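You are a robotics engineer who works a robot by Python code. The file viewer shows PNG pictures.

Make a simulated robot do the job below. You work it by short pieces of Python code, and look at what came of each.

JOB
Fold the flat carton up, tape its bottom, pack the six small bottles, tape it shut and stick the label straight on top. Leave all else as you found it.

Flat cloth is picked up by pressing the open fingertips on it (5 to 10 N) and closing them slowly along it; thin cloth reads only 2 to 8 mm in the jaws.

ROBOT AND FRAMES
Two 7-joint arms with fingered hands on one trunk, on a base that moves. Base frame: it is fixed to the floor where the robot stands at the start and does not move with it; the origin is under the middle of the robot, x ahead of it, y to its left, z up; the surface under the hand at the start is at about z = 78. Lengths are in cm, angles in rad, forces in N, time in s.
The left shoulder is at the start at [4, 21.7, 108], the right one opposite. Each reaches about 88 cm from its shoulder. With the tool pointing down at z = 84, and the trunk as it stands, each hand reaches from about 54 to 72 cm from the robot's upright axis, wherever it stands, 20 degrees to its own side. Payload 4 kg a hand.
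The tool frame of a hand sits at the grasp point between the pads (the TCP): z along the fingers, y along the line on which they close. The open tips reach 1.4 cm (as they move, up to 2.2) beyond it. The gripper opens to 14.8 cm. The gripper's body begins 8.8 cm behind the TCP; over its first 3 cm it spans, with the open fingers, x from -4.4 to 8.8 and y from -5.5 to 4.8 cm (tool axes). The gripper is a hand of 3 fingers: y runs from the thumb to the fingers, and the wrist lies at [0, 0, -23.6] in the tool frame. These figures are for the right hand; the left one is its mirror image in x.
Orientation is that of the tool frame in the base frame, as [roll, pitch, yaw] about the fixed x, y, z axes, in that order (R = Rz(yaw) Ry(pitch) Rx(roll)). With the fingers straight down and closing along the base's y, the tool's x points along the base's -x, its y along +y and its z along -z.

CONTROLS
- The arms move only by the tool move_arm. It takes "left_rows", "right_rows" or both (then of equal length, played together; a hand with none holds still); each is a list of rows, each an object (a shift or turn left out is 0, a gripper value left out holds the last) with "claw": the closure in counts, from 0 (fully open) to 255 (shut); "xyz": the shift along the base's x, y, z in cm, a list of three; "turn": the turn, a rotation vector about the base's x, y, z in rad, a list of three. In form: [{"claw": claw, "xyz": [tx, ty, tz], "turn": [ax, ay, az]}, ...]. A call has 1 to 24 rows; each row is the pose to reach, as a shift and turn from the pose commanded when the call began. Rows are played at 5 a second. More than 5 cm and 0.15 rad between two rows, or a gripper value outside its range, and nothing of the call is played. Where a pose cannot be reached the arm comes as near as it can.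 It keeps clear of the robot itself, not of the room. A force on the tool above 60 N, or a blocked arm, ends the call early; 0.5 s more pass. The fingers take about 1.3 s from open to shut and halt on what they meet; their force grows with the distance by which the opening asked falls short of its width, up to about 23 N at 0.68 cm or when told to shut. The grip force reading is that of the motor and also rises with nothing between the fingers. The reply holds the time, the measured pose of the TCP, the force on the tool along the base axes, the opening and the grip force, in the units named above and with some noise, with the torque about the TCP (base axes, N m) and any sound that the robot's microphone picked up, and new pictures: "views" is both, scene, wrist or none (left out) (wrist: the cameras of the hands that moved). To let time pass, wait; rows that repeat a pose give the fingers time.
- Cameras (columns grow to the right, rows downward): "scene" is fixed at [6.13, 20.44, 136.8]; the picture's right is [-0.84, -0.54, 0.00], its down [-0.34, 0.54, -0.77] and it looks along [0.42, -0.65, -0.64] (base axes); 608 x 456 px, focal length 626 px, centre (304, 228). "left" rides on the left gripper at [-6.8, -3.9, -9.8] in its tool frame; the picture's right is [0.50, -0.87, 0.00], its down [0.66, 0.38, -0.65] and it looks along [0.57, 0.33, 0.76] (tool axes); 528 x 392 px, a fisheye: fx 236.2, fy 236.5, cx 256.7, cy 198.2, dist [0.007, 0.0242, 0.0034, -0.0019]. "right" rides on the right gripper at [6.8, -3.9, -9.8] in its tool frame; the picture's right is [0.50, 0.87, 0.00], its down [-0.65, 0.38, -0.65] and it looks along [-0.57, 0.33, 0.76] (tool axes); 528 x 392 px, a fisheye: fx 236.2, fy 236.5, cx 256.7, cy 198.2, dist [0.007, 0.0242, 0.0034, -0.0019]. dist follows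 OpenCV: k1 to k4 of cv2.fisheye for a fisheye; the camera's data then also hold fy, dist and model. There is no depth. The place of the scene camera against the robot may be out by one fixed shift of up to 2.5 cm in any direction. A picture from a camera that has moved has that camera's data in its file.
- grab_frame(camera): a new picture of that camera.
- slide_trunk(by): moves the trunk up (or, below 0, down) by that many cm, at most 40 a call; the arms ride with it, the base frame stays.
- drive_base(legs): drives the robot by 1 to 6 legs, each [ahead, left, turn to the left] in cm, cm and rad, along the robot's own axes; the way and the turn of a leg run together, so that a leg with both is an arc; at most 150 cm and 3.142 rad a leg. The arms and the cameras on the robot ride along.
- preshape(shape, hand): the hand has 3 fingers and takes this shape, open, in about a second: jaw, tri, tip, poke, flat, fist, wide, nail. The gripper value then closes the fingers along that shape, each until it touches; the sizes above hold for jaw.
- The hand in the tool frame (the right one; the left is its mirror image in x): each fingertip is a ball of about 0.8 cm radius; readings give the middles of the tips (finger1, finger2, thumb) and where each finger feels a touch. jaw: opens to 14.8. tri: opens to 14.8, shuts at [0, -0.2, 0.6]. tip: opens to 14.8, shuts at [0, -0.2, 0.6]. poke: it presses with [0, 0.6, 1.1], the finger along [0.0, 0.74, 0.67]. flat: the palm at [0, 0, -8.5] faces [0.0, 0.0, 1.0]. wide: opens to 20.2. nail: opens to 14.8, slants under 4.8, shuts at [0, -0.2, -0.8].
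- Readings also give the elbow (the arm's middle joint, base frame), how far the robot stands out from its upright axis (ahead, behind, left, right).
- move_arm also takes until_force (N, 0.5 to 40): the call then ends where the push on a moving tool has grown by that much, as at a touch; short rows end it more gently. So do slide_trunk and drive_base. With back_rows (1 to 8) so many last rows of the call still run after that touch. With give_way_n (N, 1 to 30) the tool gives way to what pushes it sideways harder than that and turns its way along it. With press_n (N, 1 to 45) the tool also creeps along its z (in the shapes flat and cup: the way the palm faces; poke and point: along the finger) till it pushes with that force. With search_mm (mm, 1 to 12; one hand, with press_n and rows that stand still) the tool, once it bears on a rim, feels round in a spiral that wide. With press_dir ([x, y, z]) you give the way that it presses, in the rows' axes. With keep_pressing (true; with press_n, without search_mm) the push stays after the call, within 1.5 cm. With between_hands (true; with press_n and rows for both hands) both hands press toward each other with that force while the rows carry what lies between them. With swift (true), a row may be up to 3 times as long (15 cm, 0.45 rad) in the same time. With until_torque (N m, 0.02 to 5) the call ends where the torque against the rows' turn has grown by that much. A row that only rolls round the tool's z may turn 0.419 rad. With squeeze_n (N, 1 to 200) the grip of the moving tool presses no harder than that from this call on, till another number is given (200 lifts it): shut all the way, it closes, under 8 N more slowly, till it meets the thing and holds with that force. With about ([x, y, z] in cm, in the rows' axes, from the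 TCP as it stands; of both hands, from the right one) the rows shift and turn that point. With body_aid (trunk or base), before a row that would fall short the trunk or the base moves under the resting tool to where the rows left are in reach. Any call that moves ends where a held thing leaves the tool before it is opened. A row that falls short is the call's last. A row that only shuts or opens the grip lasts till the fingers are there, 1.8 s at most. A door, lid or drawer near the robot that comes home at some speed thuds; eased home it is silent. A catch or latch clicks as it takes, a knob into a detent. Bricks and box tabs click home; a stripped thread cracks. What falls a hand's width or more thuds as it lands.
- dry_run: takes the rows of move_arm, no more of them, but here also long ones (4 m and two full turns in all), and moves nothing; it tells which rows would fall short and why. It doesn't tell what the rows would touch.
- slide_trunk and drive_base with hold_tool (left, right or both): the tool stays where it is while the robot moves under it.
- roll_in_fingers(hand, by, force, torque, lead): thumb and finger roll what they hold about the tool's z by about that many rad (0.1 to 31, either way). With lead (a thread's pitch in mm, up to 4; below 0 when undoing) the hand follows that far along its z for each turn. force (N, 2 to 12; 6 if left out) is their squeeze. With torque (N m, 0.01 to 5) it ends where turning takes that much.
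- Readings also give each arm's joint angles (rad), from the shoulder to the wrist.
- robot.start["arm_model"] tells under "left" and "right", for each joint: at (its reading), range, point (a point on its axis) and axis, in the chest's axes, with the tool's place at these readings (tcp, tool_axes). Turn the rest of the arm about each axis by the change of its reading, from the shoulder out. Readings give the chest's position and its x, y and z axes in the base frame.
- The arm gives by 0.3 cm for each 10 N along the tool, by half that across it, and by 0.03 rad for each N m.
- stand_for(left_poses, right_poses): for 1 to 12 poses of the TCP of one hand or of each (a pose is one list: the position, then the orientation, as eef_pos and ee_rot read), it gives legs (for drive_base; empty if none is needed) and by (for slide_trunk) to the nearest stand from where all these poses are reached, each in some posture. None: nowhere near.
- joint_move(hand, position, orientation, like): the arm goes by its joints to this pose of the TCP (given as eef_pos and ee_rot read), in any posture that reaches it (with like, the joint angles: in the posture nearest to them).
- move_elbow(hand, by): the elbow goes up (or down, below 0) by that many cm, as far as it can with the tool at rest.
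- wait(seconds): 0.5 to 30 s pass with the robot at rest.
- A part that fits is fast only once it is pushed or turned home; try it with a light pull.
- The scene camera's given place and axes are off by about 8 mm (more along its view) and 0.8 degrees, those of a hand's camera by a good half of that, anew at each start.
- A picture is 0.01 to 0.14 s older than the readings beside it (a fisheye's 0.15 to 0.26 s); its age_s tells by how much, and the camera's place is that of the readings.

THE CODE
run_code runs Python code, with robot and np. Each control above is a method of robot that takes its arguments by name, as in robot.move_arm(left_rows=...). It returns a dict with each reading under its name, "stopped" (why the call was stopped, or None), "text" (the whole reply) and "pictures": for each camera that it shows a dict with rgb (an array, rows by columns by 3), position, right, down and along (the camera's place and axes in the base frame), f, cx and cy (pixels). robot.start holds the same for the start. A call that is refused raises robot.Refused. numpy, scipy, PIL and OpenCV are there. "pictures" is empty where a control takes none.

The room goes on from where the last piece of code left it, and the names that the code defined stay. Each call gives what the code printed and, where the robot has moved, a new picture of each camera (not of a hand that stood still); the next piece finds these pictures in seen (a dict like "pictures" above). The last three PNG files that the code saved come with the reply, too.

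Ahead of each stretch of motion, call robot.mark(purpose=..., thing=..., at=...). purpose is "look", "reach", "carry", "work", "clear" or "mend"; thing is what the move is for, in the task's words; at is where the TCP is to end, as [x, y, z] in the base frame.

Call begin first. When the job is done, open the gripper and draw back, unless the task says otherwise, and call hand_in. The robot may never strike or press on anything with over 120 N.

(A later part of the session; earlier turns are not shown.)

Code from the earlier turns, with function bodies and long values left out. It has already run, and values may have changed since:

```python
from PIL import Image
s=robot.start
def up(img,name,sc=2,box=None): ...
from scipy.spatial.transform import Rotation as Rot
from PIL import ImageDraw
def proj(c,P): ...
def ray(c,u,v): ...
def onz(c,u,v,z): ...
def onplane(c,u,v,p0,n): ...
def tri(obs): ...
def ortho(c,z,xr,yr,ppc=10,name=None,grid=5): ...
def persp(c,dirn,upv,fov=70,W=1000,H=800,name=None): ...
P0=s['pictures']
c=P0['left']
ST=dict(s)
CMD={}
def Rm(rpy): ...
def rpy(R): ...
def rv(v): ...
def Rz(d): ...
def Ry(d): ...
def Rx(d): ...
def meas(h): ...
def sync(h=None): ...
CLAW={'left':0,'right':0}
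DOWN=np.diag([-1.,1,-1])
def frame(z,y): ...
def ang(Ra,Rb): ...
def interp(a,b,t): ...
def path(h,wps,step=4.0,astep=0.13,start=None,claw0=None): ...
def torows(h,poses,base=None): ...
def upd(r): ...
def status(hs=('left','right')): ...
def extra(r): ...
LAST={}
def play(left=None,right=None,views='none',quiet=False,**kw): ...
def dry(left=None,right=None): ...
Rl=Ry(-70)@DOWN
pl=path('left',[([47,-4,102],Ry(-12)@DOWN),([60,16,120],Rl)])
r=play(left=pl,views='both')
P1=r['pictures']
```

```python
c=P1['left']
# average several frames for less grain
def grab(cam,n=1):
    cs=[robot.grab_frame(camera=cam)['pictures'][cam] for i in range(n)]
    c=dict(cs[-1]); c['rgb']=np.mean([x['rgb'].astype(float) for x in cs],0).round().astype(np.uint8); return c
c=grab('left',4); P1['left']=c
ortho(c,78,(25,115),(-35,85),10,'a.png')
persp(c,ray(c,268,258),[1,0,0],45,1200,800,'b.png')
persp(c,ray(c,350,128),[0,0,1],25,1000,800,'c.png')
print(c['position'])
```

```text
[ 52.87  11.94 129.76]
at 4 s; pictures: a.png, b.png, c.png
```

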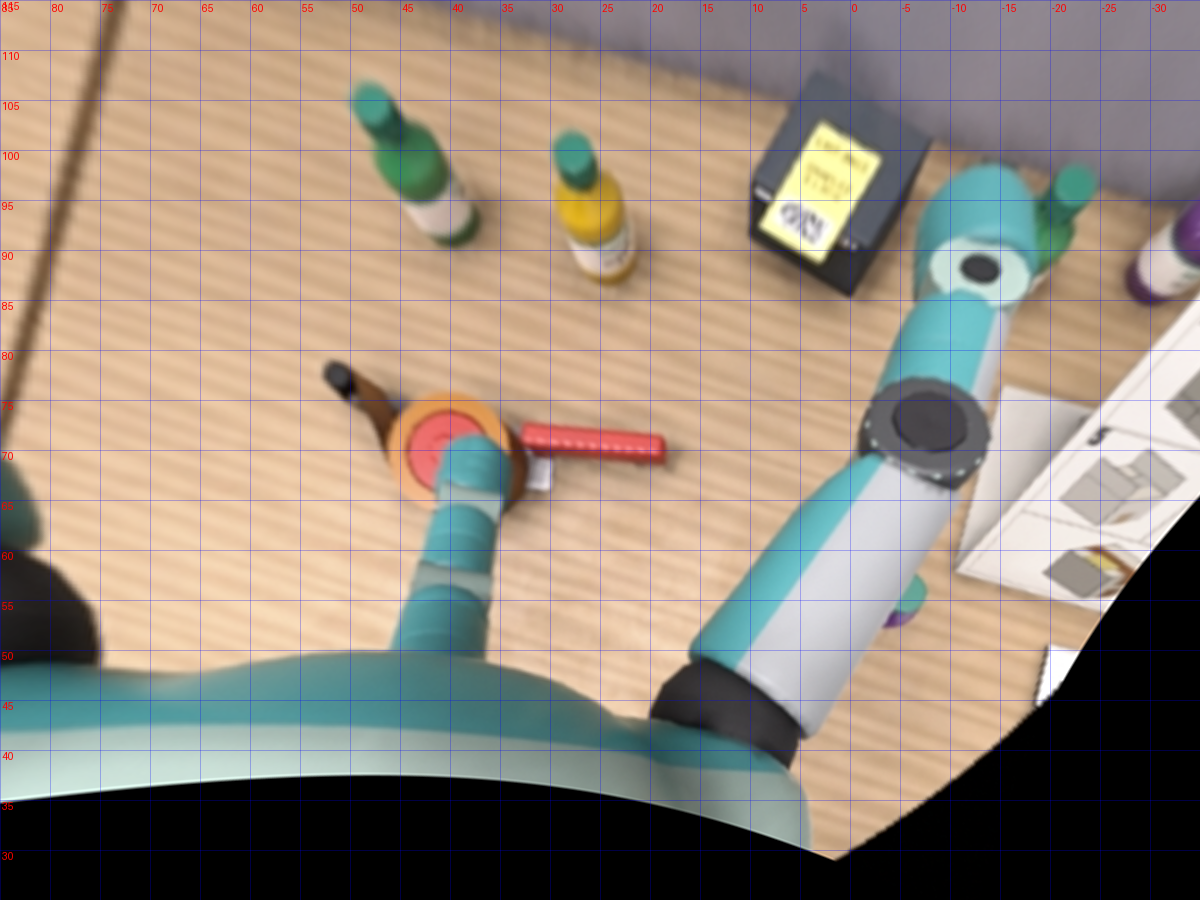

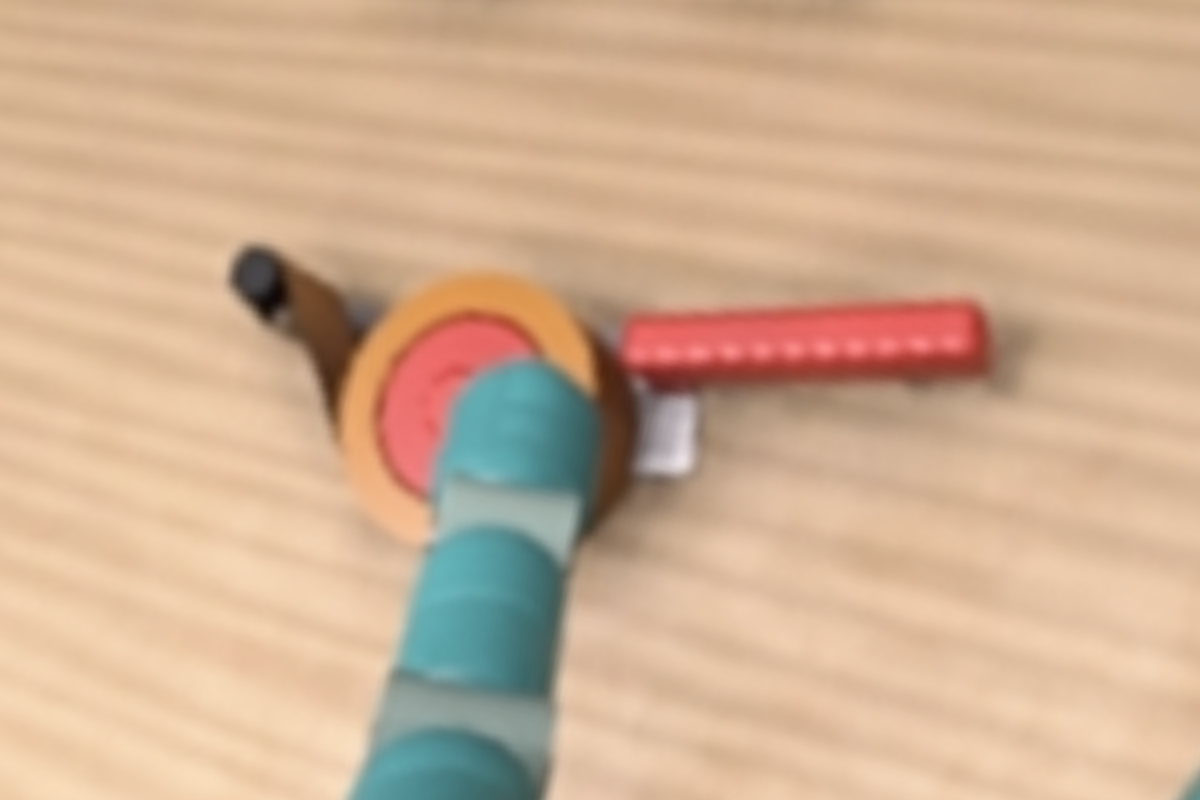

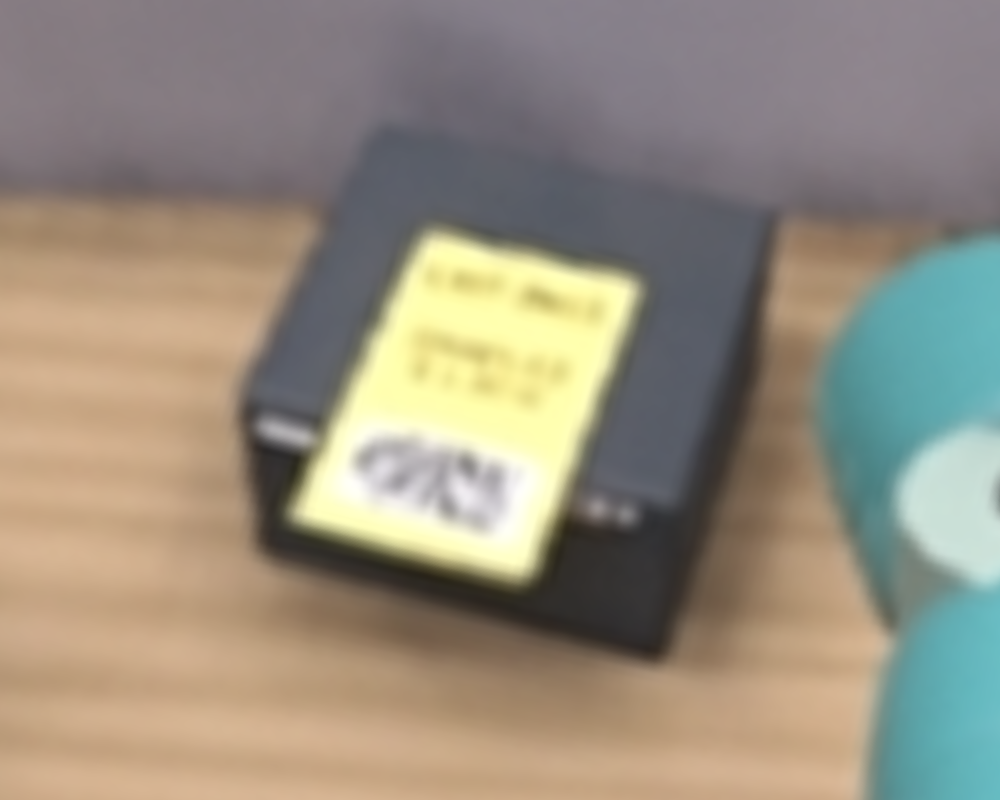

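```python
sc=grab('scene',6); P1['scene']=sc
print({a:b for a,b in sc.items() if a!='rgb'})
up(sc['rgb'],'a.png',8,(180,255,340,400))
up(sc['rgb'],'b.png',6,(340,120,580,345))
l0=P0['left']
up(l0['rgb'],'c.png',6,(300,0,520,230))
for uv in [(437,198),(487,170),(560,192)]: print(onz(sc,*uv,0))
print(onz(P0['right'],25,50,0),onz(P0['right'],105,110,0))
```

```text
{'position': array([  6.13,  20.44, 136.8 ]), 'right': array([-0.84, -0.54,  0.  ]), 'down': array([-0.34,  0.54, -0.77]), 'along': array([ 0.42, -0.65, -0.64]), 'f': 626.4, 'cx': 304.0, 'cy': 228.0, 'age_s': 0.077}
[  64.29 -159.27    0.  ]
[  55.33 -186.45    0.  ]
[  27.68 -187.22    0.  ]
[  77.35 -156.5     0.  ] [ 92.7  -96.88   0.  ]
at 4 s; pictures: a.png, b.png, c.png
```

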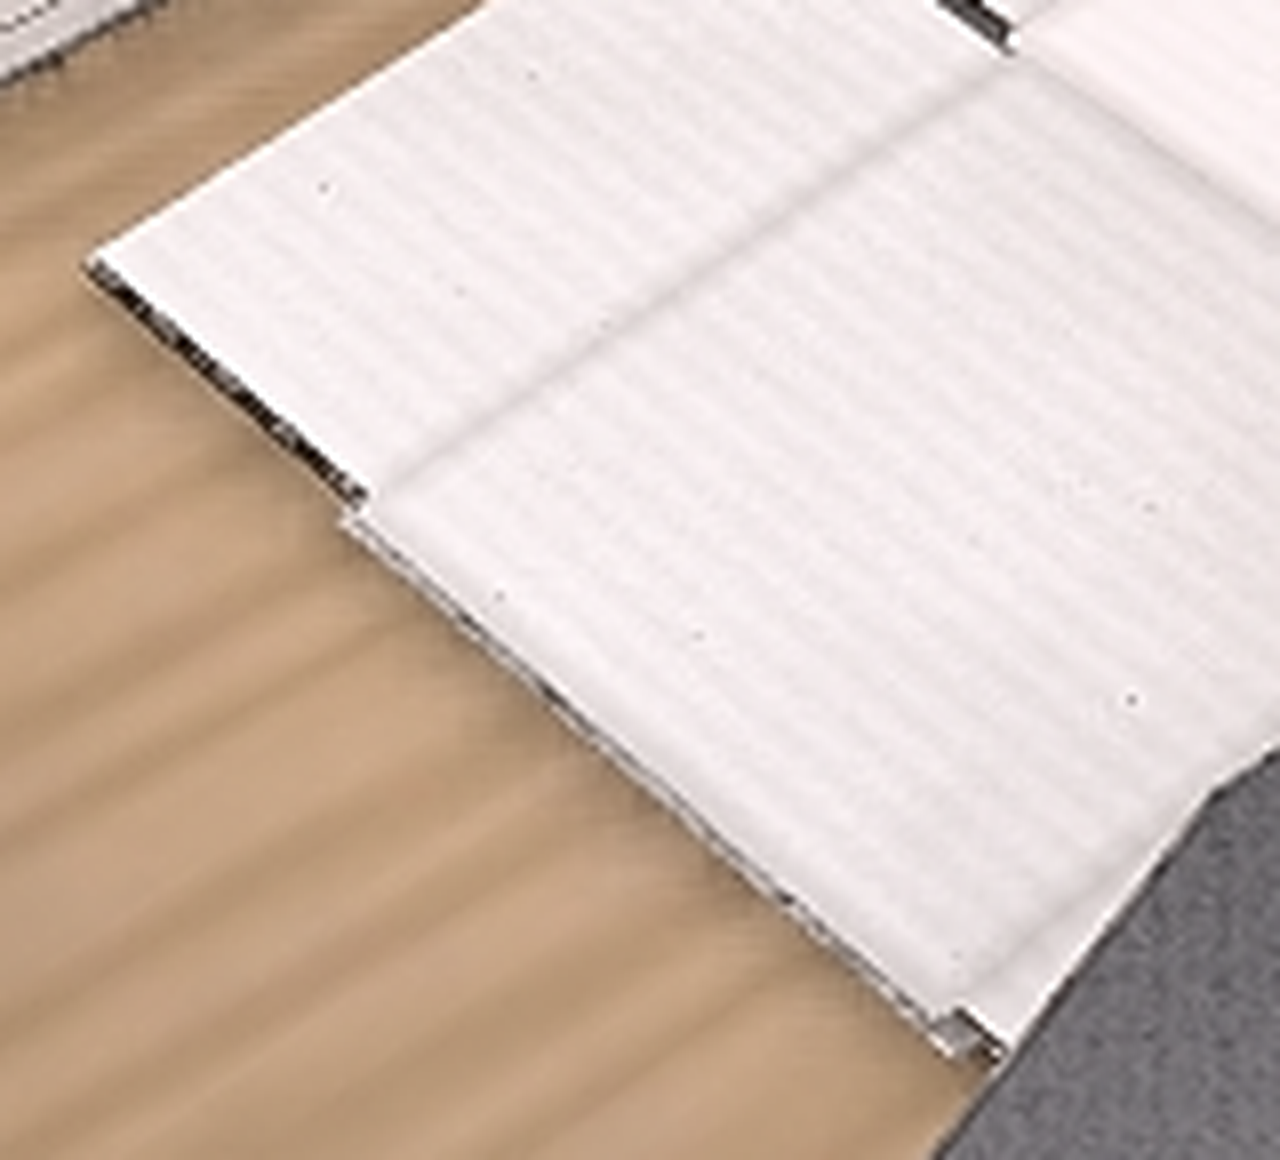

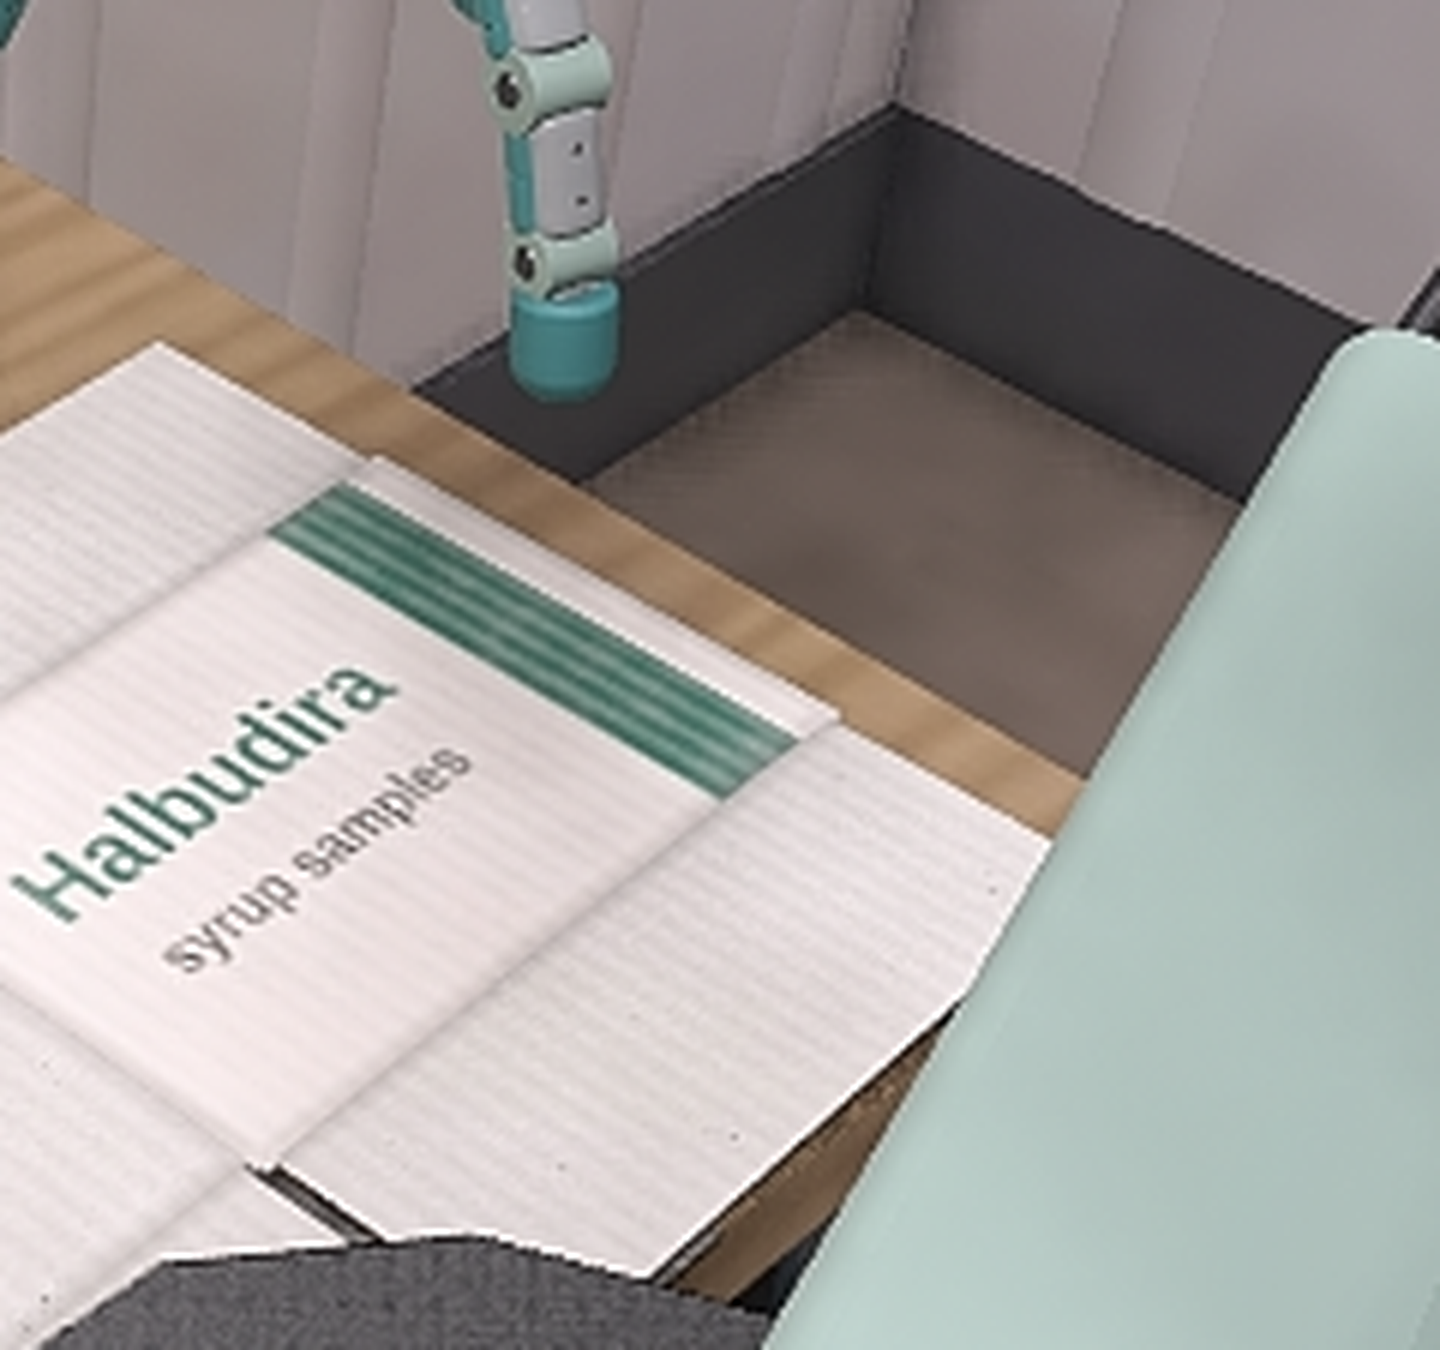

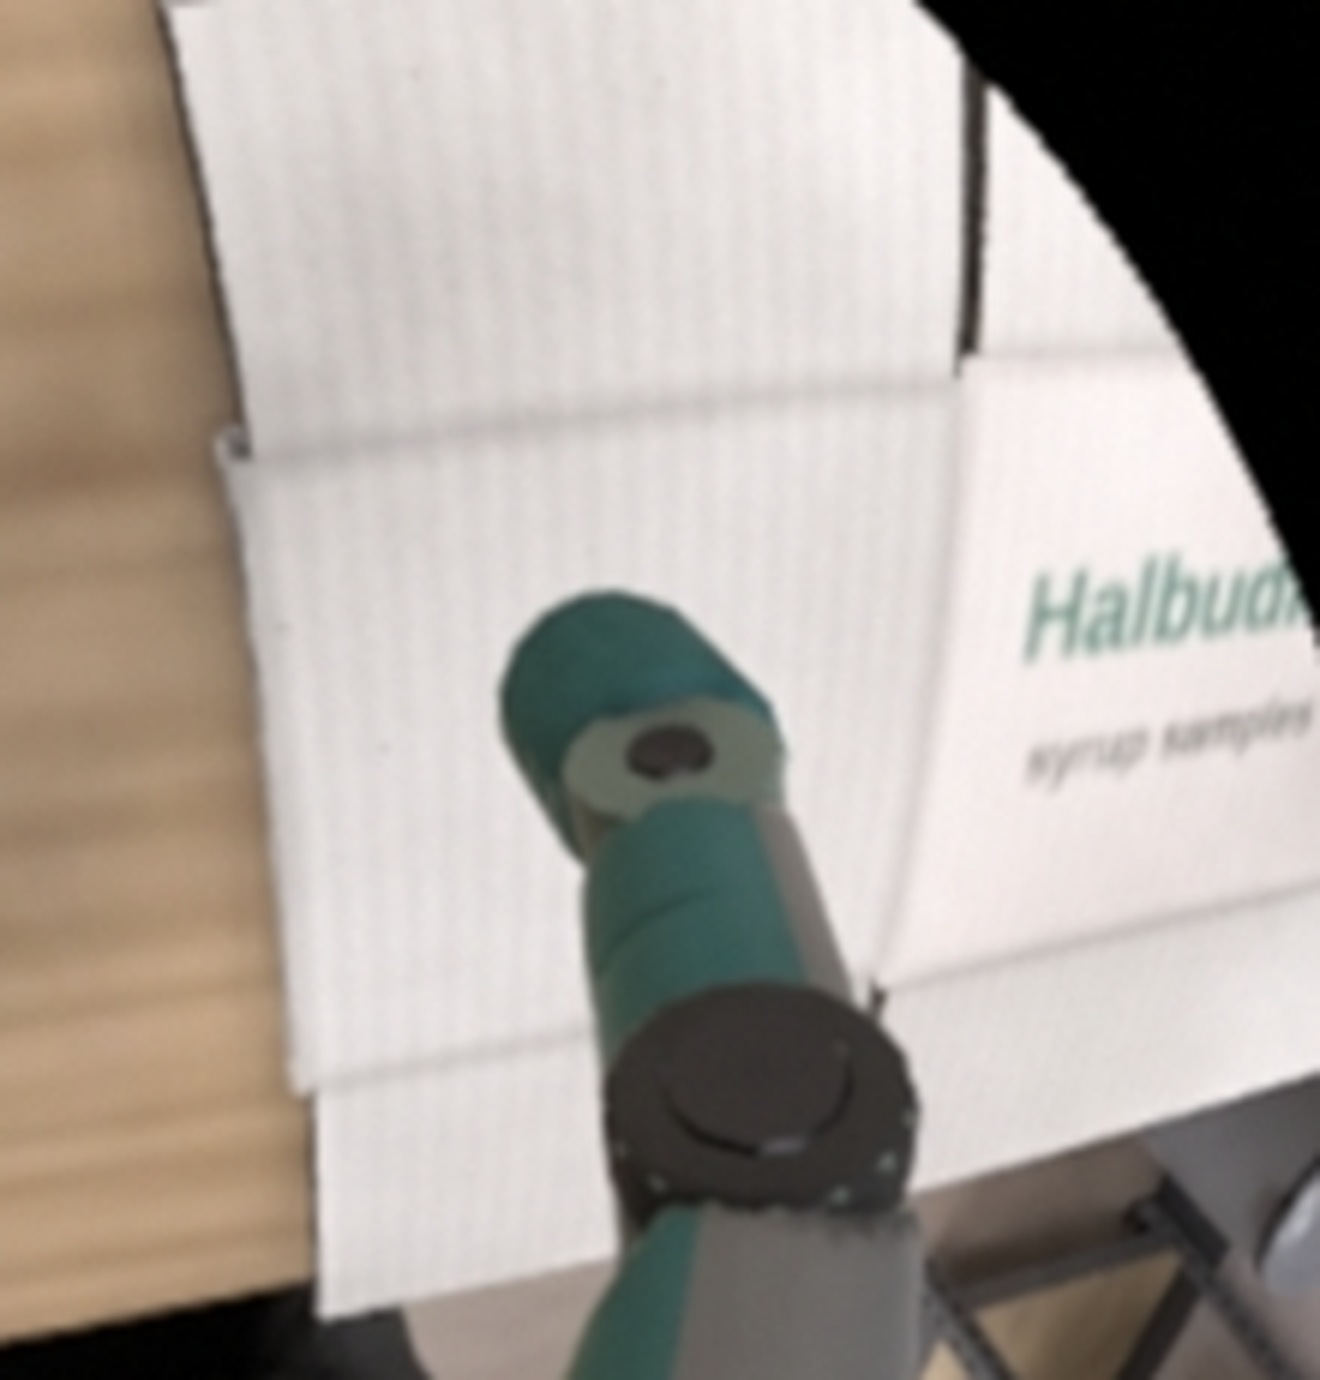

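```python
def tips(h,r=None):
    r=r or ST; p=np.array(r[h+'_eef_pos']); R=Rm(r[h+'_ee_rot']); return p+np.array(r[h+'_fingertips'])@R.T
def show(c,name,sc=3,box=None,pts=(),lines=(),circ=(),grid=0):
    H,W=c['rgb'].shape[:2]; box=box or (0,0,W,H)
    I=Image.fromarray(c['rgb']).crop(box); I=I.resize((int(I.width*sc),int(I.height*sc)),Image.BICUBIC); d=ImageDraw.Draw(I,'RGBA')
    T=lambda uv:((uv[0]-box[0])*sc,(uv[1]-box[1])*sc)
    if grid:
        for u in range(int(np.ceil(box[0]/grid))*grid,box[2],grid):
            x=(u-box[0])*sc; d.line([(x,0),(x,I.height)],fill=(0,0,255,50)); d.text((x+2,2),str(u),fill=(255,0,0,255))
        for v in range(int(np.ceil(box[1]/grid))*grid,box[3],grid):
            y=(v-box[1])*sc; d.line([(0,y),(I.width,y)],fill=(0,0,255,50)); d.text((2,y+2),str(v),fill=(255,0,0,255))
    for i,p in enumerate(pts):
        x,y=T(proj(c,p)); d.ellipse([x-3,y-3,x+3,y+3],outline=(255,0,0,255)); d.text((x+4,y-10),str(i),fill=(255,0,0,255))
    for l in lines:
        a,b=np.asarray(l[0],float),np.asarray(l[1],float); uv=proj(c,a+(b-a)*np.linspace(0,1,20)[:,None]); uv=[T(q) for q in uv if q[0]>-5000]
        if len(uv)>1: d.line(uv,fill=l[2] if len(l)>2 else (255,0,0,200),width=1)
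    for p,rad in circ:
        p=np.asarray(p,float); v=p-c['position']; v/=np.linalg.norm(v); a=np.cross(v,[0.1,0.2,1]); a/=np.linalg.norm(a); b=np.cross(v,a)
        t=np.linspace(0,2*np.pi,30)[:,None]; uv=[T(q) for q in proj(c,p+rad*(a*np.cos(t)+b*np.sin(t))) if q[0]>-5000]
        if len(uv)>1: d.line(uv,fill=(255,0,0,255),width=1)
    I.save(name); return I
tp=np.vstack([tips('left',s),tips('right',s)])
show(P0['scene'],'a.png',3.5,(50,100,470,400),circ=[(p,0.8) for p in tp],grid=20)
show(P0['right'],'b.png',3.5,(60,0,470,310),circ=[(p,0.8) for p in tp],grid=20)
show(P0['left'],'c.png',3.5,(60,0,520,300),circ=[(p,0.8) for p in tp],grid=20)
```

```text
at 4 s; pictures: a.png, b.png, c.png
```

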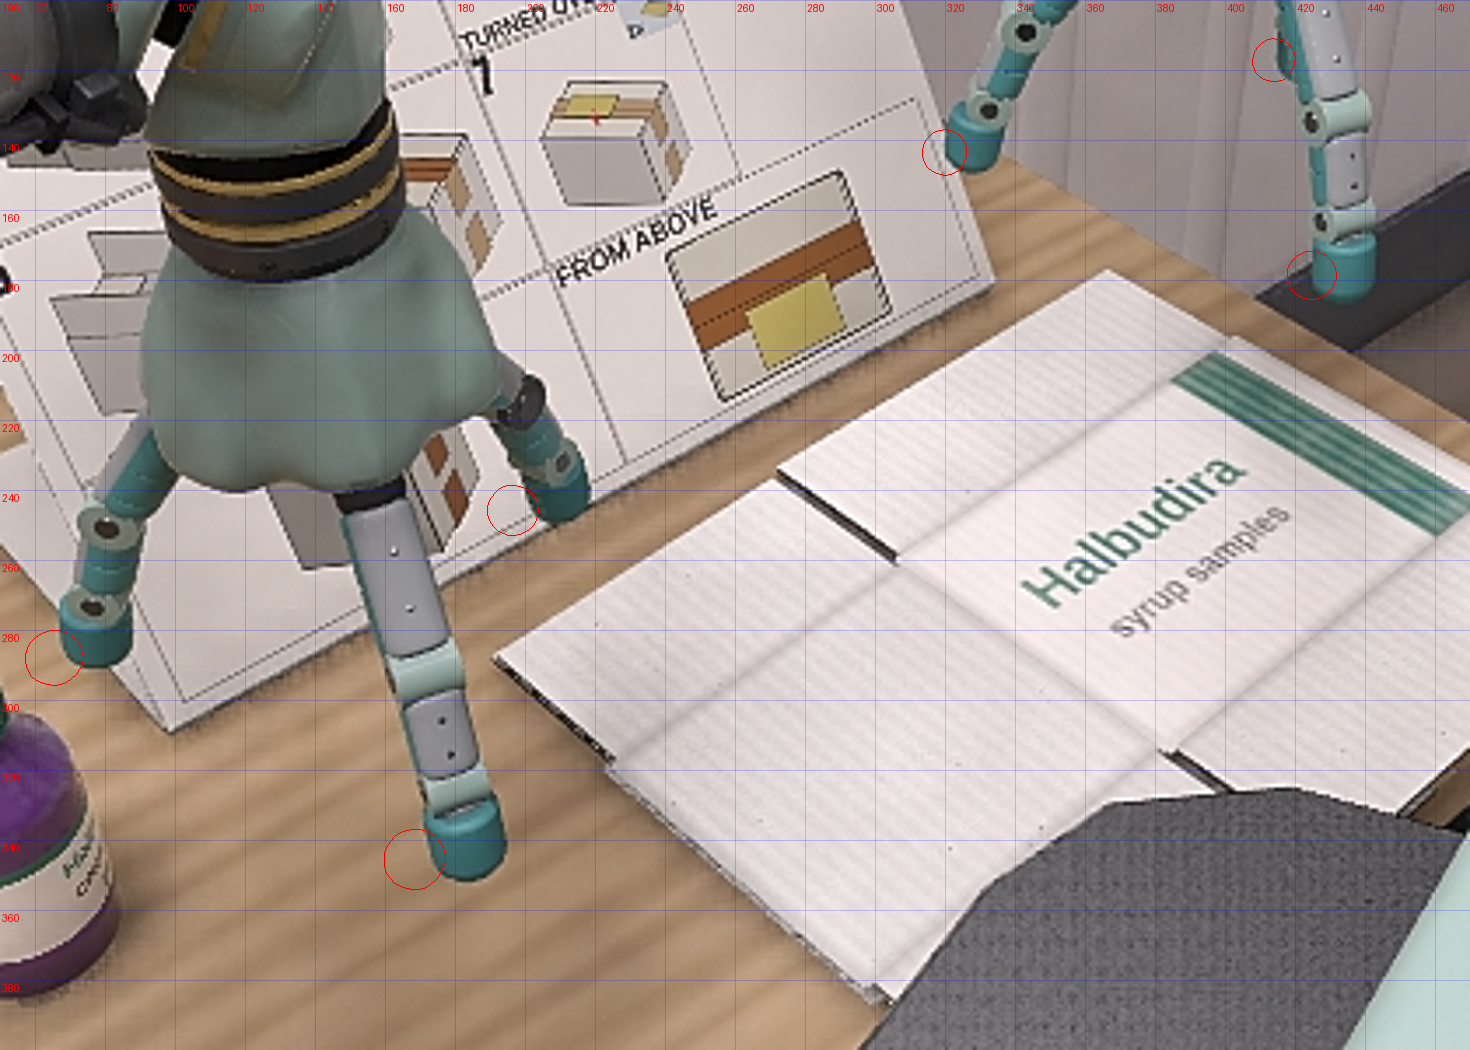

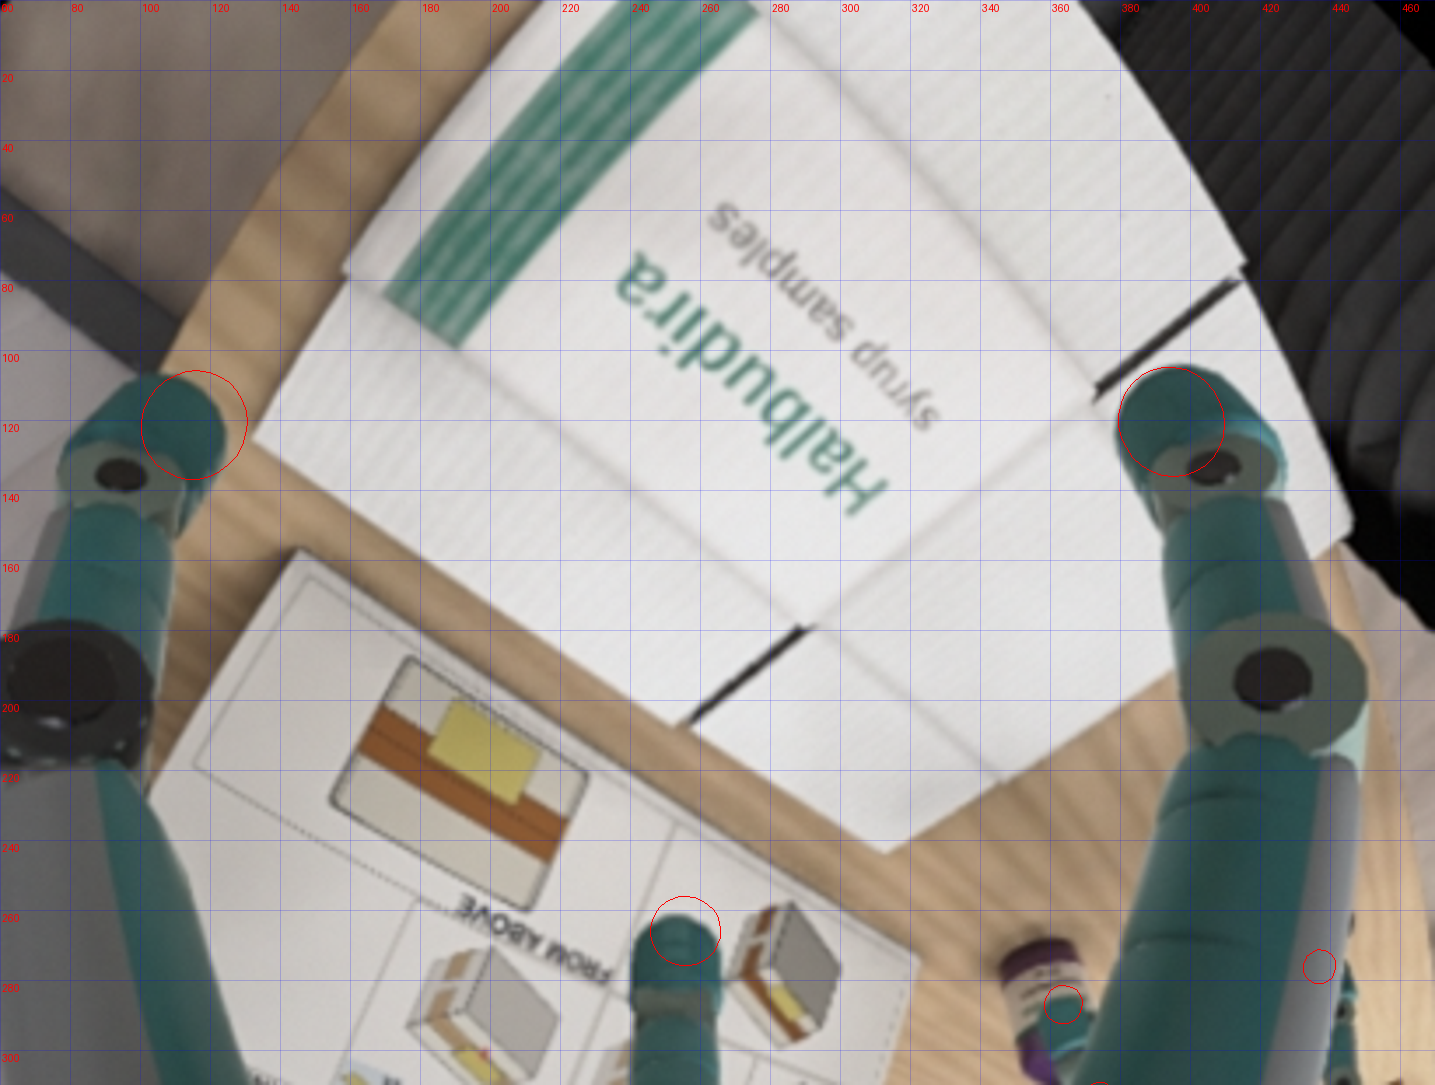

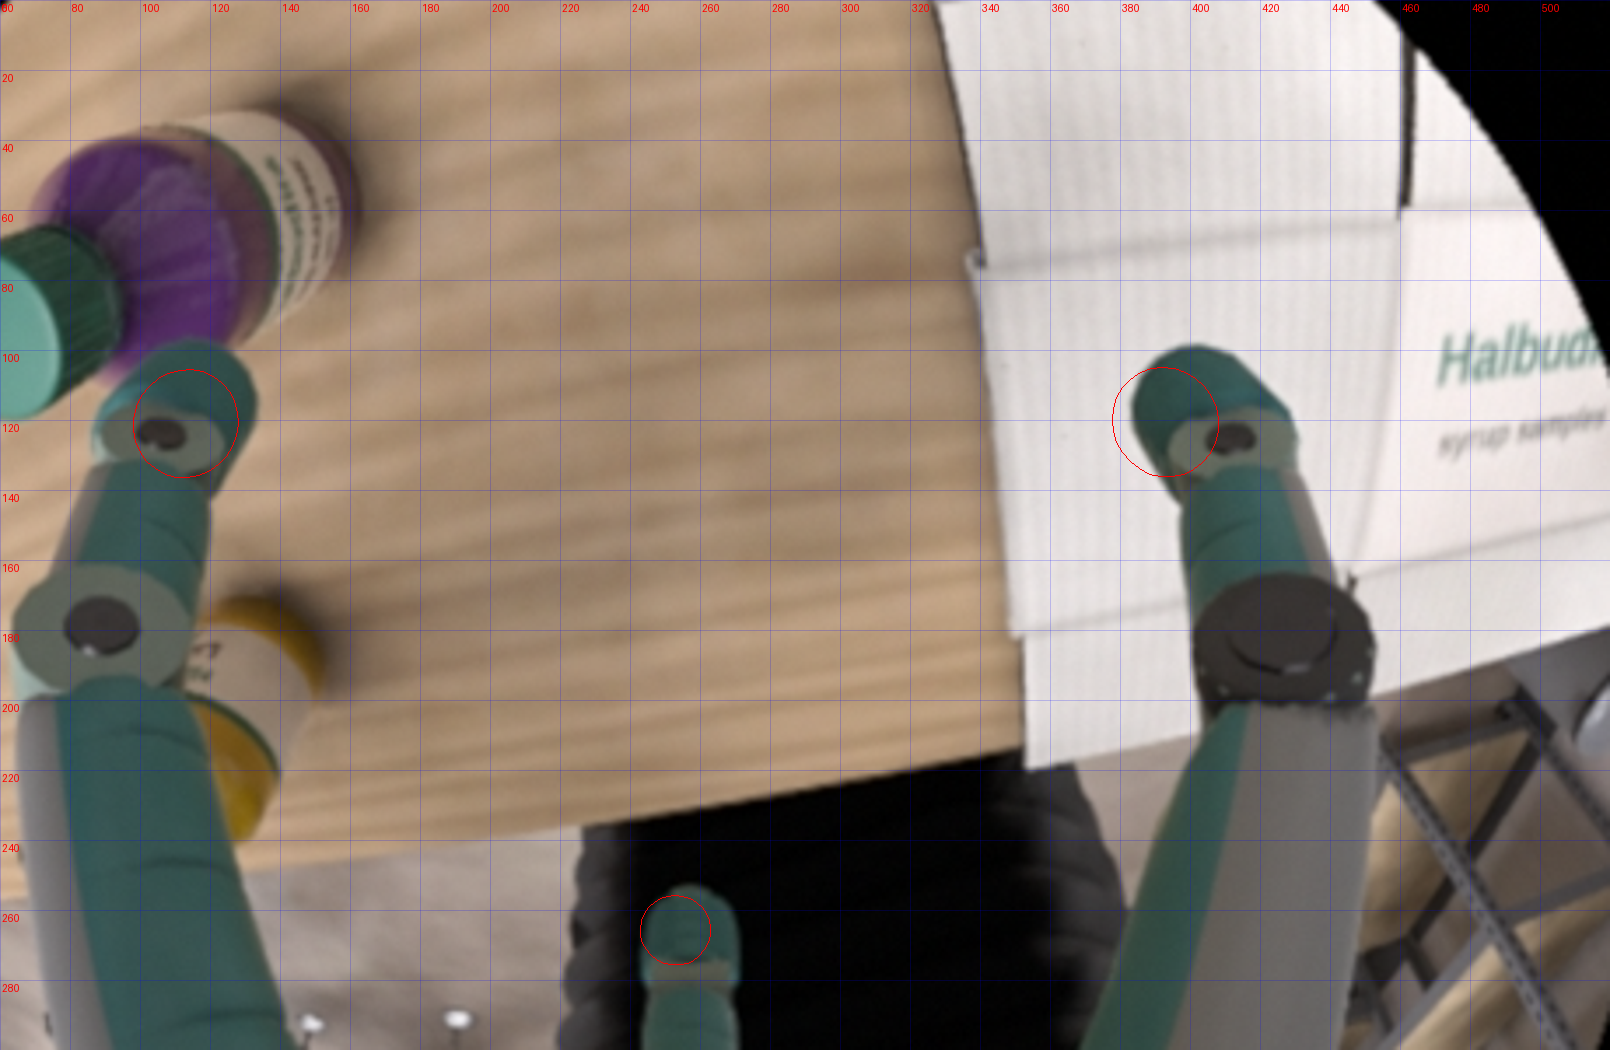

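```python
from scipy.optimize import least_squares
CAL={k:np.zeros(6) for k in ('scene','left','right')}
def corr(c,x):
    M=np.stack([c['right'],c['down'],c['along']],1); u,_,vt=np.linalg.svd(M); M=u@vt
    M2=M@rv(x[3:]); d=dict(c); d['position']=np.asarray(c['position'])+M@x[:3]
    d['right'],d['down'],d['along']=M2[:,0],M2[:,1],M2[:,2]; return d
def C(c,name): return corr(c,CAL[name])
S0,R0,L0,L1=('scene',P0['scene']),('right',P0['right']),('left',P0['left']),('left',P1['left'])
FE={ 'A':[(S0,190.9,287.1),(R0,312.9,244.3),(L0,328,1),(L1,516,246.8)],
 'so':[(S0,272,234.3),(R0,252.9,208)],
 'si':[(S0,306.3,260),(R0,290.9,179.4),(L0,461.7,59.1)],
 'E':[(S0,366.3,176.9),(R0,131.7,126)],
 'F':[(S0,402.8,196),(R0,157.7,77.1)],
 's1':[(S0,384.6,208),(R0,191.1,99.7)],'s2':[(S0,396.9,200.3),(R0,169.4,84.6)],'s3':[(S0,460.6,253.4),(R0,277.1,3.4)],
 'sn':[(S0,383.7,314.9),(R0,372.9,113.7),(L0,446.3,164.3)],
 'NL':[(R0,447.1,151.4),(L0,353.4,220)],
 'B':[(S0,222.8,320),(L0,336,73.7),(R0,346.6,223.4)],
 'C':[(S0,299.3,386.5),(L0,348.3,182)],
 'bl':[(S0,98.6,308.9),(R0,323.1,273.4),(L1,467.2,233.2)],
 'br':[(S0,334.3,180.9),(R0,145.7,156.9)]}
KN=[]  # known points: (cam, P, u, v, sigma)
def near(cam,P,u,v): return P[np.argmin(np.linalg.norm(proj(cam[1],P)-[u,v],axis=1))]
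for (a,b),(x,y) in [((54,657),(96,636)),((414,859),(467,846)),((512,510),(560,494)),((944,152),(973,146)),((1311,275),(1343,273))]:
    KN.append((S0,near(S0,tp,a/3.5+50,b/3.5+100),x/3.5+50,y/3.5+100,1.5))
for cam,ls in ((R0,[((194,425),(170,428)),((1171,421),(1174,420)),((685,930),(676,950))]),(L0,[((186,423),(202,396)),((1166,421),(1188,399)),((675,930),(690,921))])):
    for (a,b),(x,y) in ls: KN.append((cam,near(cam,tp,a/3.5+60,b/3.5),x/3.5+60,y/3.5,2.5))
ZP={k:(78.6,0.7) for k in FE}
names=['scene','left','right']
def bundle():
    keys=list(FE)
    x0=np.concatenate([CAL[n] for n in names]+[tri([(C(c[1],c[0]),u,v) for c,u,v in FE[k]])[0] for k in keys])
    def res(x):
        cal={n:x[6*i:6*i+6] for i,n in enumerate(names)}; out=[]
        for n in names:
            sg=[1.5]*3+[0.012]*3 if n=='scene' else [0.35]*3+[0.007]*3
            out+=list(cal[n]/sg)
        for i,k in enumerate(keys):
            P=x[18+3*i:21+3*i]
            for c,u,v in FE[k]: out+=list((proj(corr(c[1],cal[c[0]]),P)-[u,v])/1.0)
            if k in ZP: out.append((P[2]-ZP[k][0])/ZP[k][1])
        for c,P,u,v,sg in KN: out+=list((proj(corr(c[1],cal[c[0]]),P)-[u,v])/sg)
        return np.array(out)
    o=least_squares(res,x0,loss='soft_l1'); x=o.x
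    for i,n in enumerate(names): CAL[n]=x[6*i:6*i+6]; print(n,CAL[n][:3],np.degrees(CAL[n][3:]))
    print('rms',np.sqrt(np.mean(o.fun**2)),np.abs(o.fun).max())
    return {k:x[18+3*i:21+3*i] for i,k in enumerate(keys)}
FP=bundle()
for k,v in FP.items(): print(k,v)
```

```text
scene [-1.3   0.28 -0.55] [-0.03  0.06 -0.38]
left [-0.32  0.27  0.15] [-0.12 -0.07 -0.19]
right [ 0.17 -0.09  0.37] [0.52 0.02 0.12]
rms 0.46649322100022883 1.341669624964993
A [ 50.55 -19.25  78.75]
so [ 47.72 -33.41  79.16]
si [ 40.63 -31.55  79.23]
E [ 43.36 -53.44  79.13]
F [ 36.18 -52.19  78.97]
s1 [ 36.92 -47.51  79.31]
s2 [ 36.4  -50.55  79.08]
s3 [ 23.49 -44.48  79.08]
sn [ 27.15 -28.32  79.24]
NL [ 23.4  -12.98  78.78]
B [ 43.78 -17.22  78.36]
C [ 30.38 -14.16  78.37]
bl [ 57.91 -10.06  78.53]
br [ 47.51 -50.53  78.46]
at 4 s; pictures: none, as the robot has not moved
```

```python
TH=-13.0
RW=Rz(TH); nv,uv_,zv=RW[:,0],RW[:,1],RW[:,2]
def W(n,u,z): return RW@np.array([n,u,z],float)
def toW(p): return np.asarray(p,float)@RW
def FW(z,y): return RW@frame(z,y)
AM=s['arm_model']
def fk(h,q):
    m=AM[h]; R=np.eye(3); t=np.zeros(3); pts=[]; axs=[]
    for i in range(7):
        a=np.array(m['axis'][i]); a=a/np.linalg.norm(a); p=np.array(m['point'][i])
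        pts.append(R@p+t); axs.append(R@a)
        Ri=rv(a*(q[i]-m['at'][i])); t=R@(p-Ri@p)+t; R=R@Ri
    T=np.array(m['tool_axes']).T; u,_,vt=np.linalg.svd(T); T=u@vt
    return R@np.array(m['tcp'])+t,R@T,np.array(pts),np.array(axs)
def chest(r=None):
    r=r or ST; return np.array(r['chest position']),np.array(r['chest axes']).T
def ik(h,p,R,q0,ch=None,it=80,null=0.02):
    cp,cR=ch or chest(); p=cR.T@(np.asarray(p)-cp); R=cR.T@R; q=np.array(q0,float); rg=np.array(AM[h]['range']); mid=rg.mean(1); hw=(rg[:,1]-rg[:,0])/2
    for k in range(it):
        tp_,tR,pts,axs=fk(h,q); e=np.concatenate([(p-tp_)/30,Rot.from_matrix(R@tR.T).as_rotvec()])
        J=np.concatenate([np.cross(axs,tp_-pts).T/30,axs.T]); Ji=J.T@np.linalg.inv(J@J.T+1e-3*np.eye(6))
        g=-((q-mid)/hw)**7*null*5
        dq=Ji@e+(np.eye(7)-Ji@J)@g; dq*=min(1,0.3/np.abs(dq).max()); q=np.clip(q+dq,rg[:,0]+0.02,rg[:,1]-0.02)
        if np.linalg.norm(e)<1e-3 and k>5: break
    tp_,tR,pts,axs=fk(h,q)
    return q,np.linalg.norm(p-tp_),ang(tR,R),pts@cR.T+cp
def simpath(h,poses,ch=None,q0=None,every=3):
    q=np.array(q0 if q0 is not None else ST[h+'_joint angles'])
    for i,ps in enumerate(poses):
        q,ep,er,pts=ik(h,ps[0],ps[1],q,ch)
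        if i%every==0 or i==len(poses)-1 or ep>0.5: print(i,'q',q,'err %.1f %.2f'%(ep,er),'elbowW',toW(pts[3]).round(0),'wristW',toW(pts[5]).round(0))
    return q
for h in ('left','right'):
    p,R,pts,_=fk(h,ST[h+'_joint angles']); cp,cR=chest(); print(cR@p+cp,meas(h)[0],ang(cR@R,meas(h)[1]))
for k,v in FP.items(): print(k,toW(v))
def RL(b,yaw=0):  # left hand pointing right-down, fingers below
    b=np.radians(b); return RW@Rz(yaw)@frame([0,-np.cos(b),-np.sin(b)],[0,np.sin(b),-np.cos(b)])
def RR(b,yaw=0):
    b=np.radians(b); return RW@Rz(-yaw)@frame([0,np.cos(b),-np.sin(b)],[0,-np.sin(b),-np.cos(b)])
for bn,bu in [(-10,-8),(-8,-10)]:
    ch=(W(bn,bu,108),RW); print('base',bn,bu)
    for b in (45,30):
        q,ep,er,pts=ik('left',W(39.7,-6,79.5),RL(b),s['left_joint angles'],ch,200); print('L',b,q,ep,er,toW(pts[3]),toW(pts[5]))
    for b,pp in ((30,W(39.7,-43.5,79.5)),(65,W(39.7,-25,93))):
        q0=np.array(s['right_joint angles']); q0[6]-=3.1
        q,ep,er,pts=ik('right',pp,RR(b),q0,ch,200); print('R',b,q,ep,er,toW(pts[3]),toW(pts[5]))
```

```text
[ 59.33  16.46 120.49] [ 59.64  16.   120.13] 0.00784732777546064
[ 33.32 -40.87  95.79] [ 33.7  -41.24  95.58] 0.003841330097555002
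A [53.59 -7.38 78.75]
so [ 54.01 -21.82  79.16]
si [ 46.69 -21.6   79.23]
E [ 54.26 -42.31  79.13]
F [ 46.99 -42.72  78.97]
s1 [ 46.66 -37.98  79.31]
s2 [ 46.83 -41.07  79.08]
s3 [ 32.89 -38.05  79.08]
sn [ 32.82 -21.49  79.24]
NL [25.72 -7.39 78.78]
B [46.54 -6.93 78.36]
C [32.78 -6.97 78.37]
bl [58.69  3.22 78.53]
br [ 57.66 -38.55  78.46]
base -10 -8
L 45 [ 1.22  0.63 -1.42  1.69 -1.66  1.04 -0.99] 5.391320258160419e-05 3.815734693624961e-06 [23.08 33.06 97.74] [39.7  10.67 96.16]
L 30 [ 1.03  0.67 -1.27  1.62 -1.39  0.95 -1.29] 9.167792045419667e-06 8.201114576890742e-07 [20.17 34.3  93.21] [39.7  14.42 91.28]
R 30 [-1.13  2.3   0.28  1.06 -0.14  1.66 -2.9 ] 12.930915652046966 0.24528318661246587 [ 17.42 -56.05 116.3 ] [ 40.85 -63.87 103.24]
R 65 [-0.96  2.45  0.8   1.73 -1.03  1.08 -1.3 ] 0.002074030044908742 4.551389987001558e-05 [ 18.81 -51.15 123.47] [ 39.69 -34.96 114.36]
base -8 -10
L 45 [ 1.21  0.71 -1.43  1.78 -1.66  1.02 -0.97] 6.30097065895647e-05 4.185746531743932e-06 [23.53 33.38 98.  ] [39.7  10.67 96.16]
L 30 [ 1.01  0.75 -1.28  1.71 -1.37  0.92 -1.29] 1.4060310918651552e-05 8.046772905522359e-07 [20.52 34.58 93.67] [39.7  14.42 91.28]
R 30 [-1.13  2.27  0.29  1.21 -0.11  1.51 -2.85] 9.819949020949368 0.19002304830535355 [ 18.72 -58.75 115.97] [ 41.19 -63.88 100.17]
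R 65 [-0.94  2.45  0.81  1.82 -1.06  1.01 -1.18] 0.0020242791655103003 4.231307506952474e-05 [ 20.63 -52.96 124.03] [ 39.69 -34.96 114.36]
at 4 s; pictures: none, as the robot has not moved
```

```python
rng=np.random.default_rng(0)
def multi(h,p,R,ch=None,N=40,show_=True):
    rg=np.array(AM[h]['range']); sols=[]
    for i in range(N):
        q0=rg[:,0]+(rg[:,1]-rg[:,0])*rng.uniform(0.1,0.9,7)
        q,ep,er,pts=ik(h,p,R,q0,ch,150)
        if ep<0.1 and er<0.01:
            mg=np.min(np.minimum(q-rg[:,0],rg[:,1]-q))
            if not any(np.abs(q-x[0]).max()<0.35 for x in sols): sols.append((q,mg,pts))
    sols.sort(key=lambda x:-x[1])
    if show_:
        for q,mg,pts in sols[:8]: print('  ',q,'margin %.2f'%mg,'elbowW',toW(pts[3]).round(0))
    return sols
ch=(W(-10,-10,108),RW)
print('R30'); multi('right',W(39.7,-43.5,79.5),RR(30),ch)
print('R65'); multi('right',W(39.7,-25,93),RR(65),ch)
print('L40'); multi('left',W(39.7,-6,79.5),RL(40),ch);
```

```text
R30
   [ 0.88  0.97 -0.88  1.05 -1.49  1.88 -2.28] margin 0.72 elbowW [ 12. -60.  95.]
   [ 0.75  0.87 -0.52  1.05 -1.82  2.07 -2.29] margin 0.71 elbowW [ 12. -58.  92.]
   [ 1.04  1.02 -1.23  1.05 -1.22  1.75 -2.31] margin 0.69 elbowW [ 13. -61.  98.]
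   [ 0.68  0.75 -0.21  1.05 -2.21  2.32 -2.39] margin 0.54 elbowW [ 13. -56.  89.]
   [ 1.58  0.95 -2.32  1.05 -0.49  1.57 -2.61] margin 0.24 elbowW [ 17. -60. 106.]
   [ 0.67  0.68 -0.05  1.05  2.64 -2.5   2.6 ] margin 0.22 elbowW [ 14. -54.  88.]
   [ 1.54  0.24  2.23  1.05 -0.44 -2.66  1.45] margin 0.20 elbowW [ 28. -43. 105.]
   [1.6  0.3  2.39 1.05 0.5  2.42 2.57] margin 0.18 elbowW [ 28. -44. 107.]
R65
   [ 1.6   0.79 -1.41  1.74 -1.77  1.66 -1.13] margin 0.78 elbowW [ 21. -55. 109.]
   [ 2.03  0.74 -2.08  1.74 -1.27  1.2  -1.15] margin 0.49 elbowW [ 20. -54. 120.]
   [ 1.16  0.6  -0.69  1.74 -2.47  2.38 -1.45] margin 0.39 elbowW [ 23. -51.  98.]
   [ 2.26  0.58 -2.48  1.74 -0.83  0.95 -1.35] margin 0.08 elbowW [ 19. -50. 126.]
   [ 1.72  0.8  -1.6   1.73  2.4  -1.52  2.92] margin 0.08 elbowW [ 21. -56. 112.]
   [-0.92  2.53  0.72  1.73  2.75 -0.99  2.37] margin 0.04 elbowW [ 19. -51. 125.]
   [-0.9   2.54  0.69  1.74 -0.87  0.97 -1.32] margin 0.02 elbowW [ 19. -50. 126.]
   [ 2.28 -0.37  2.54  1.74  0.74  1.53 -2.95] margin 0.02 elbowW [ 21. -20. 129.]
L40
   [ 1.1   0.68 -1.28  1.67 -1.61  1.08 -1.13] margin 0.84 elbowW [21. 33. 95.]
   [ 0.74  0.46 -0.63  1.67 -2.18  1.68 -1.31] margin 0.68 elbowW [18. 27. 85.]
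   [ 1.31  0.7  -1.6   1.67  2.25 -0.85  2.42] margin 0.58 elbowW [ 22.  33. 100.]
   [ 1.64  0.62 -2.15  1.67 -0.64  0.54 -1.52] margin 0.42 elbowW [ 25.  31. 109.]
   [ 0.63  0.29 -0.35  1.67 -2.53  2.03 -1.53] margin 0.33 elbowW [17. 21. 81.]
   [ 0.79  0.52 -0.74  1.67  1.99 -1.56  2.8 ] margin 0.20 elbowW [18. 28. 87.]
   [ 1.82  0.48 -2.48  1.67 -2.8  -0.5   1.29] margin 0.06 elbowW [ 26.  27. 114.]
   [ 1.83  0.47 -2.51  1.67  0.16  0.51 -2.16] margin 0.06 elbowW [ 26.  27. 114.]
at 4 s; pictures: none, as the robot has not moved
```

```python
def base_pose(): 
    x,y,h=ST['robot x, y, heading']; return np.array([x,y,0.]),h
def drive_to(n,u,head=TH,**kw):
    b,h=base_pose(); tgt=W(n,u,0); dth=np.radians(head)-h
    d=rv([0,0,-(h+dth/2)])@(tgt-b)/np.sinc(dth/2/np.pi)
    r=robot.drive_base(legs=[[float(d[0]),float(d[1]),float(dth)]],**kw); upd(r); sync(); extra(r)
    b,h=base_pose(); print('base W',toW(b),np.degrees(h),r['stopped']); return r
robot.mark(purpose='reach',thing='flat carton',at=W(39.7,-44,80).tolist())
r=drive_to(-9,-8); status()
print({a:b for a,b in r['pictures']['scene'].items() if a!='rgb'})
```

```text
base W [-9.12 -8.47  0.  ] -13.521803965087427 None
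left p [ 51.18  -4.07 120.11] z [ 0.91 -0.22 -0.34] y [0.23 0.97 0.  ] F [-0.4, 0.4, 0.1] T [-0.02, 0.02, -0.01] gap 14.81 gf 0.0 q [2.313, 0.672, -1.827, 2.042, -2.63, 1.527, -0.508] err 0.00 0.000
right p [ 12.42 -53.59  95.53] z [-0.  0. -1.] y [0.23 0.97 0.  ] F [0.4, -0.1, 0.3] T [0.0, 0.0, 0.03] gap 14.77 gf 0.0 q [-0.103, 2.138, 0.056, 2.138, -1.527, 1.456, 1.682] err 0.00 0.000
{'position': array([  6.13,  20.44, 136.8 ]), 'right': array([-0.84, -0.54,  0.  ]), 'down': array([-0.34,  0.54, -0.77]), 'along': array([ 0.42, -0.65, -0.64]), 'f': 626.4, 'cx': 304.0, 'cy': 228.0, 'age_s': 0.068}
at 6 s; pictures: scene, right, left
```

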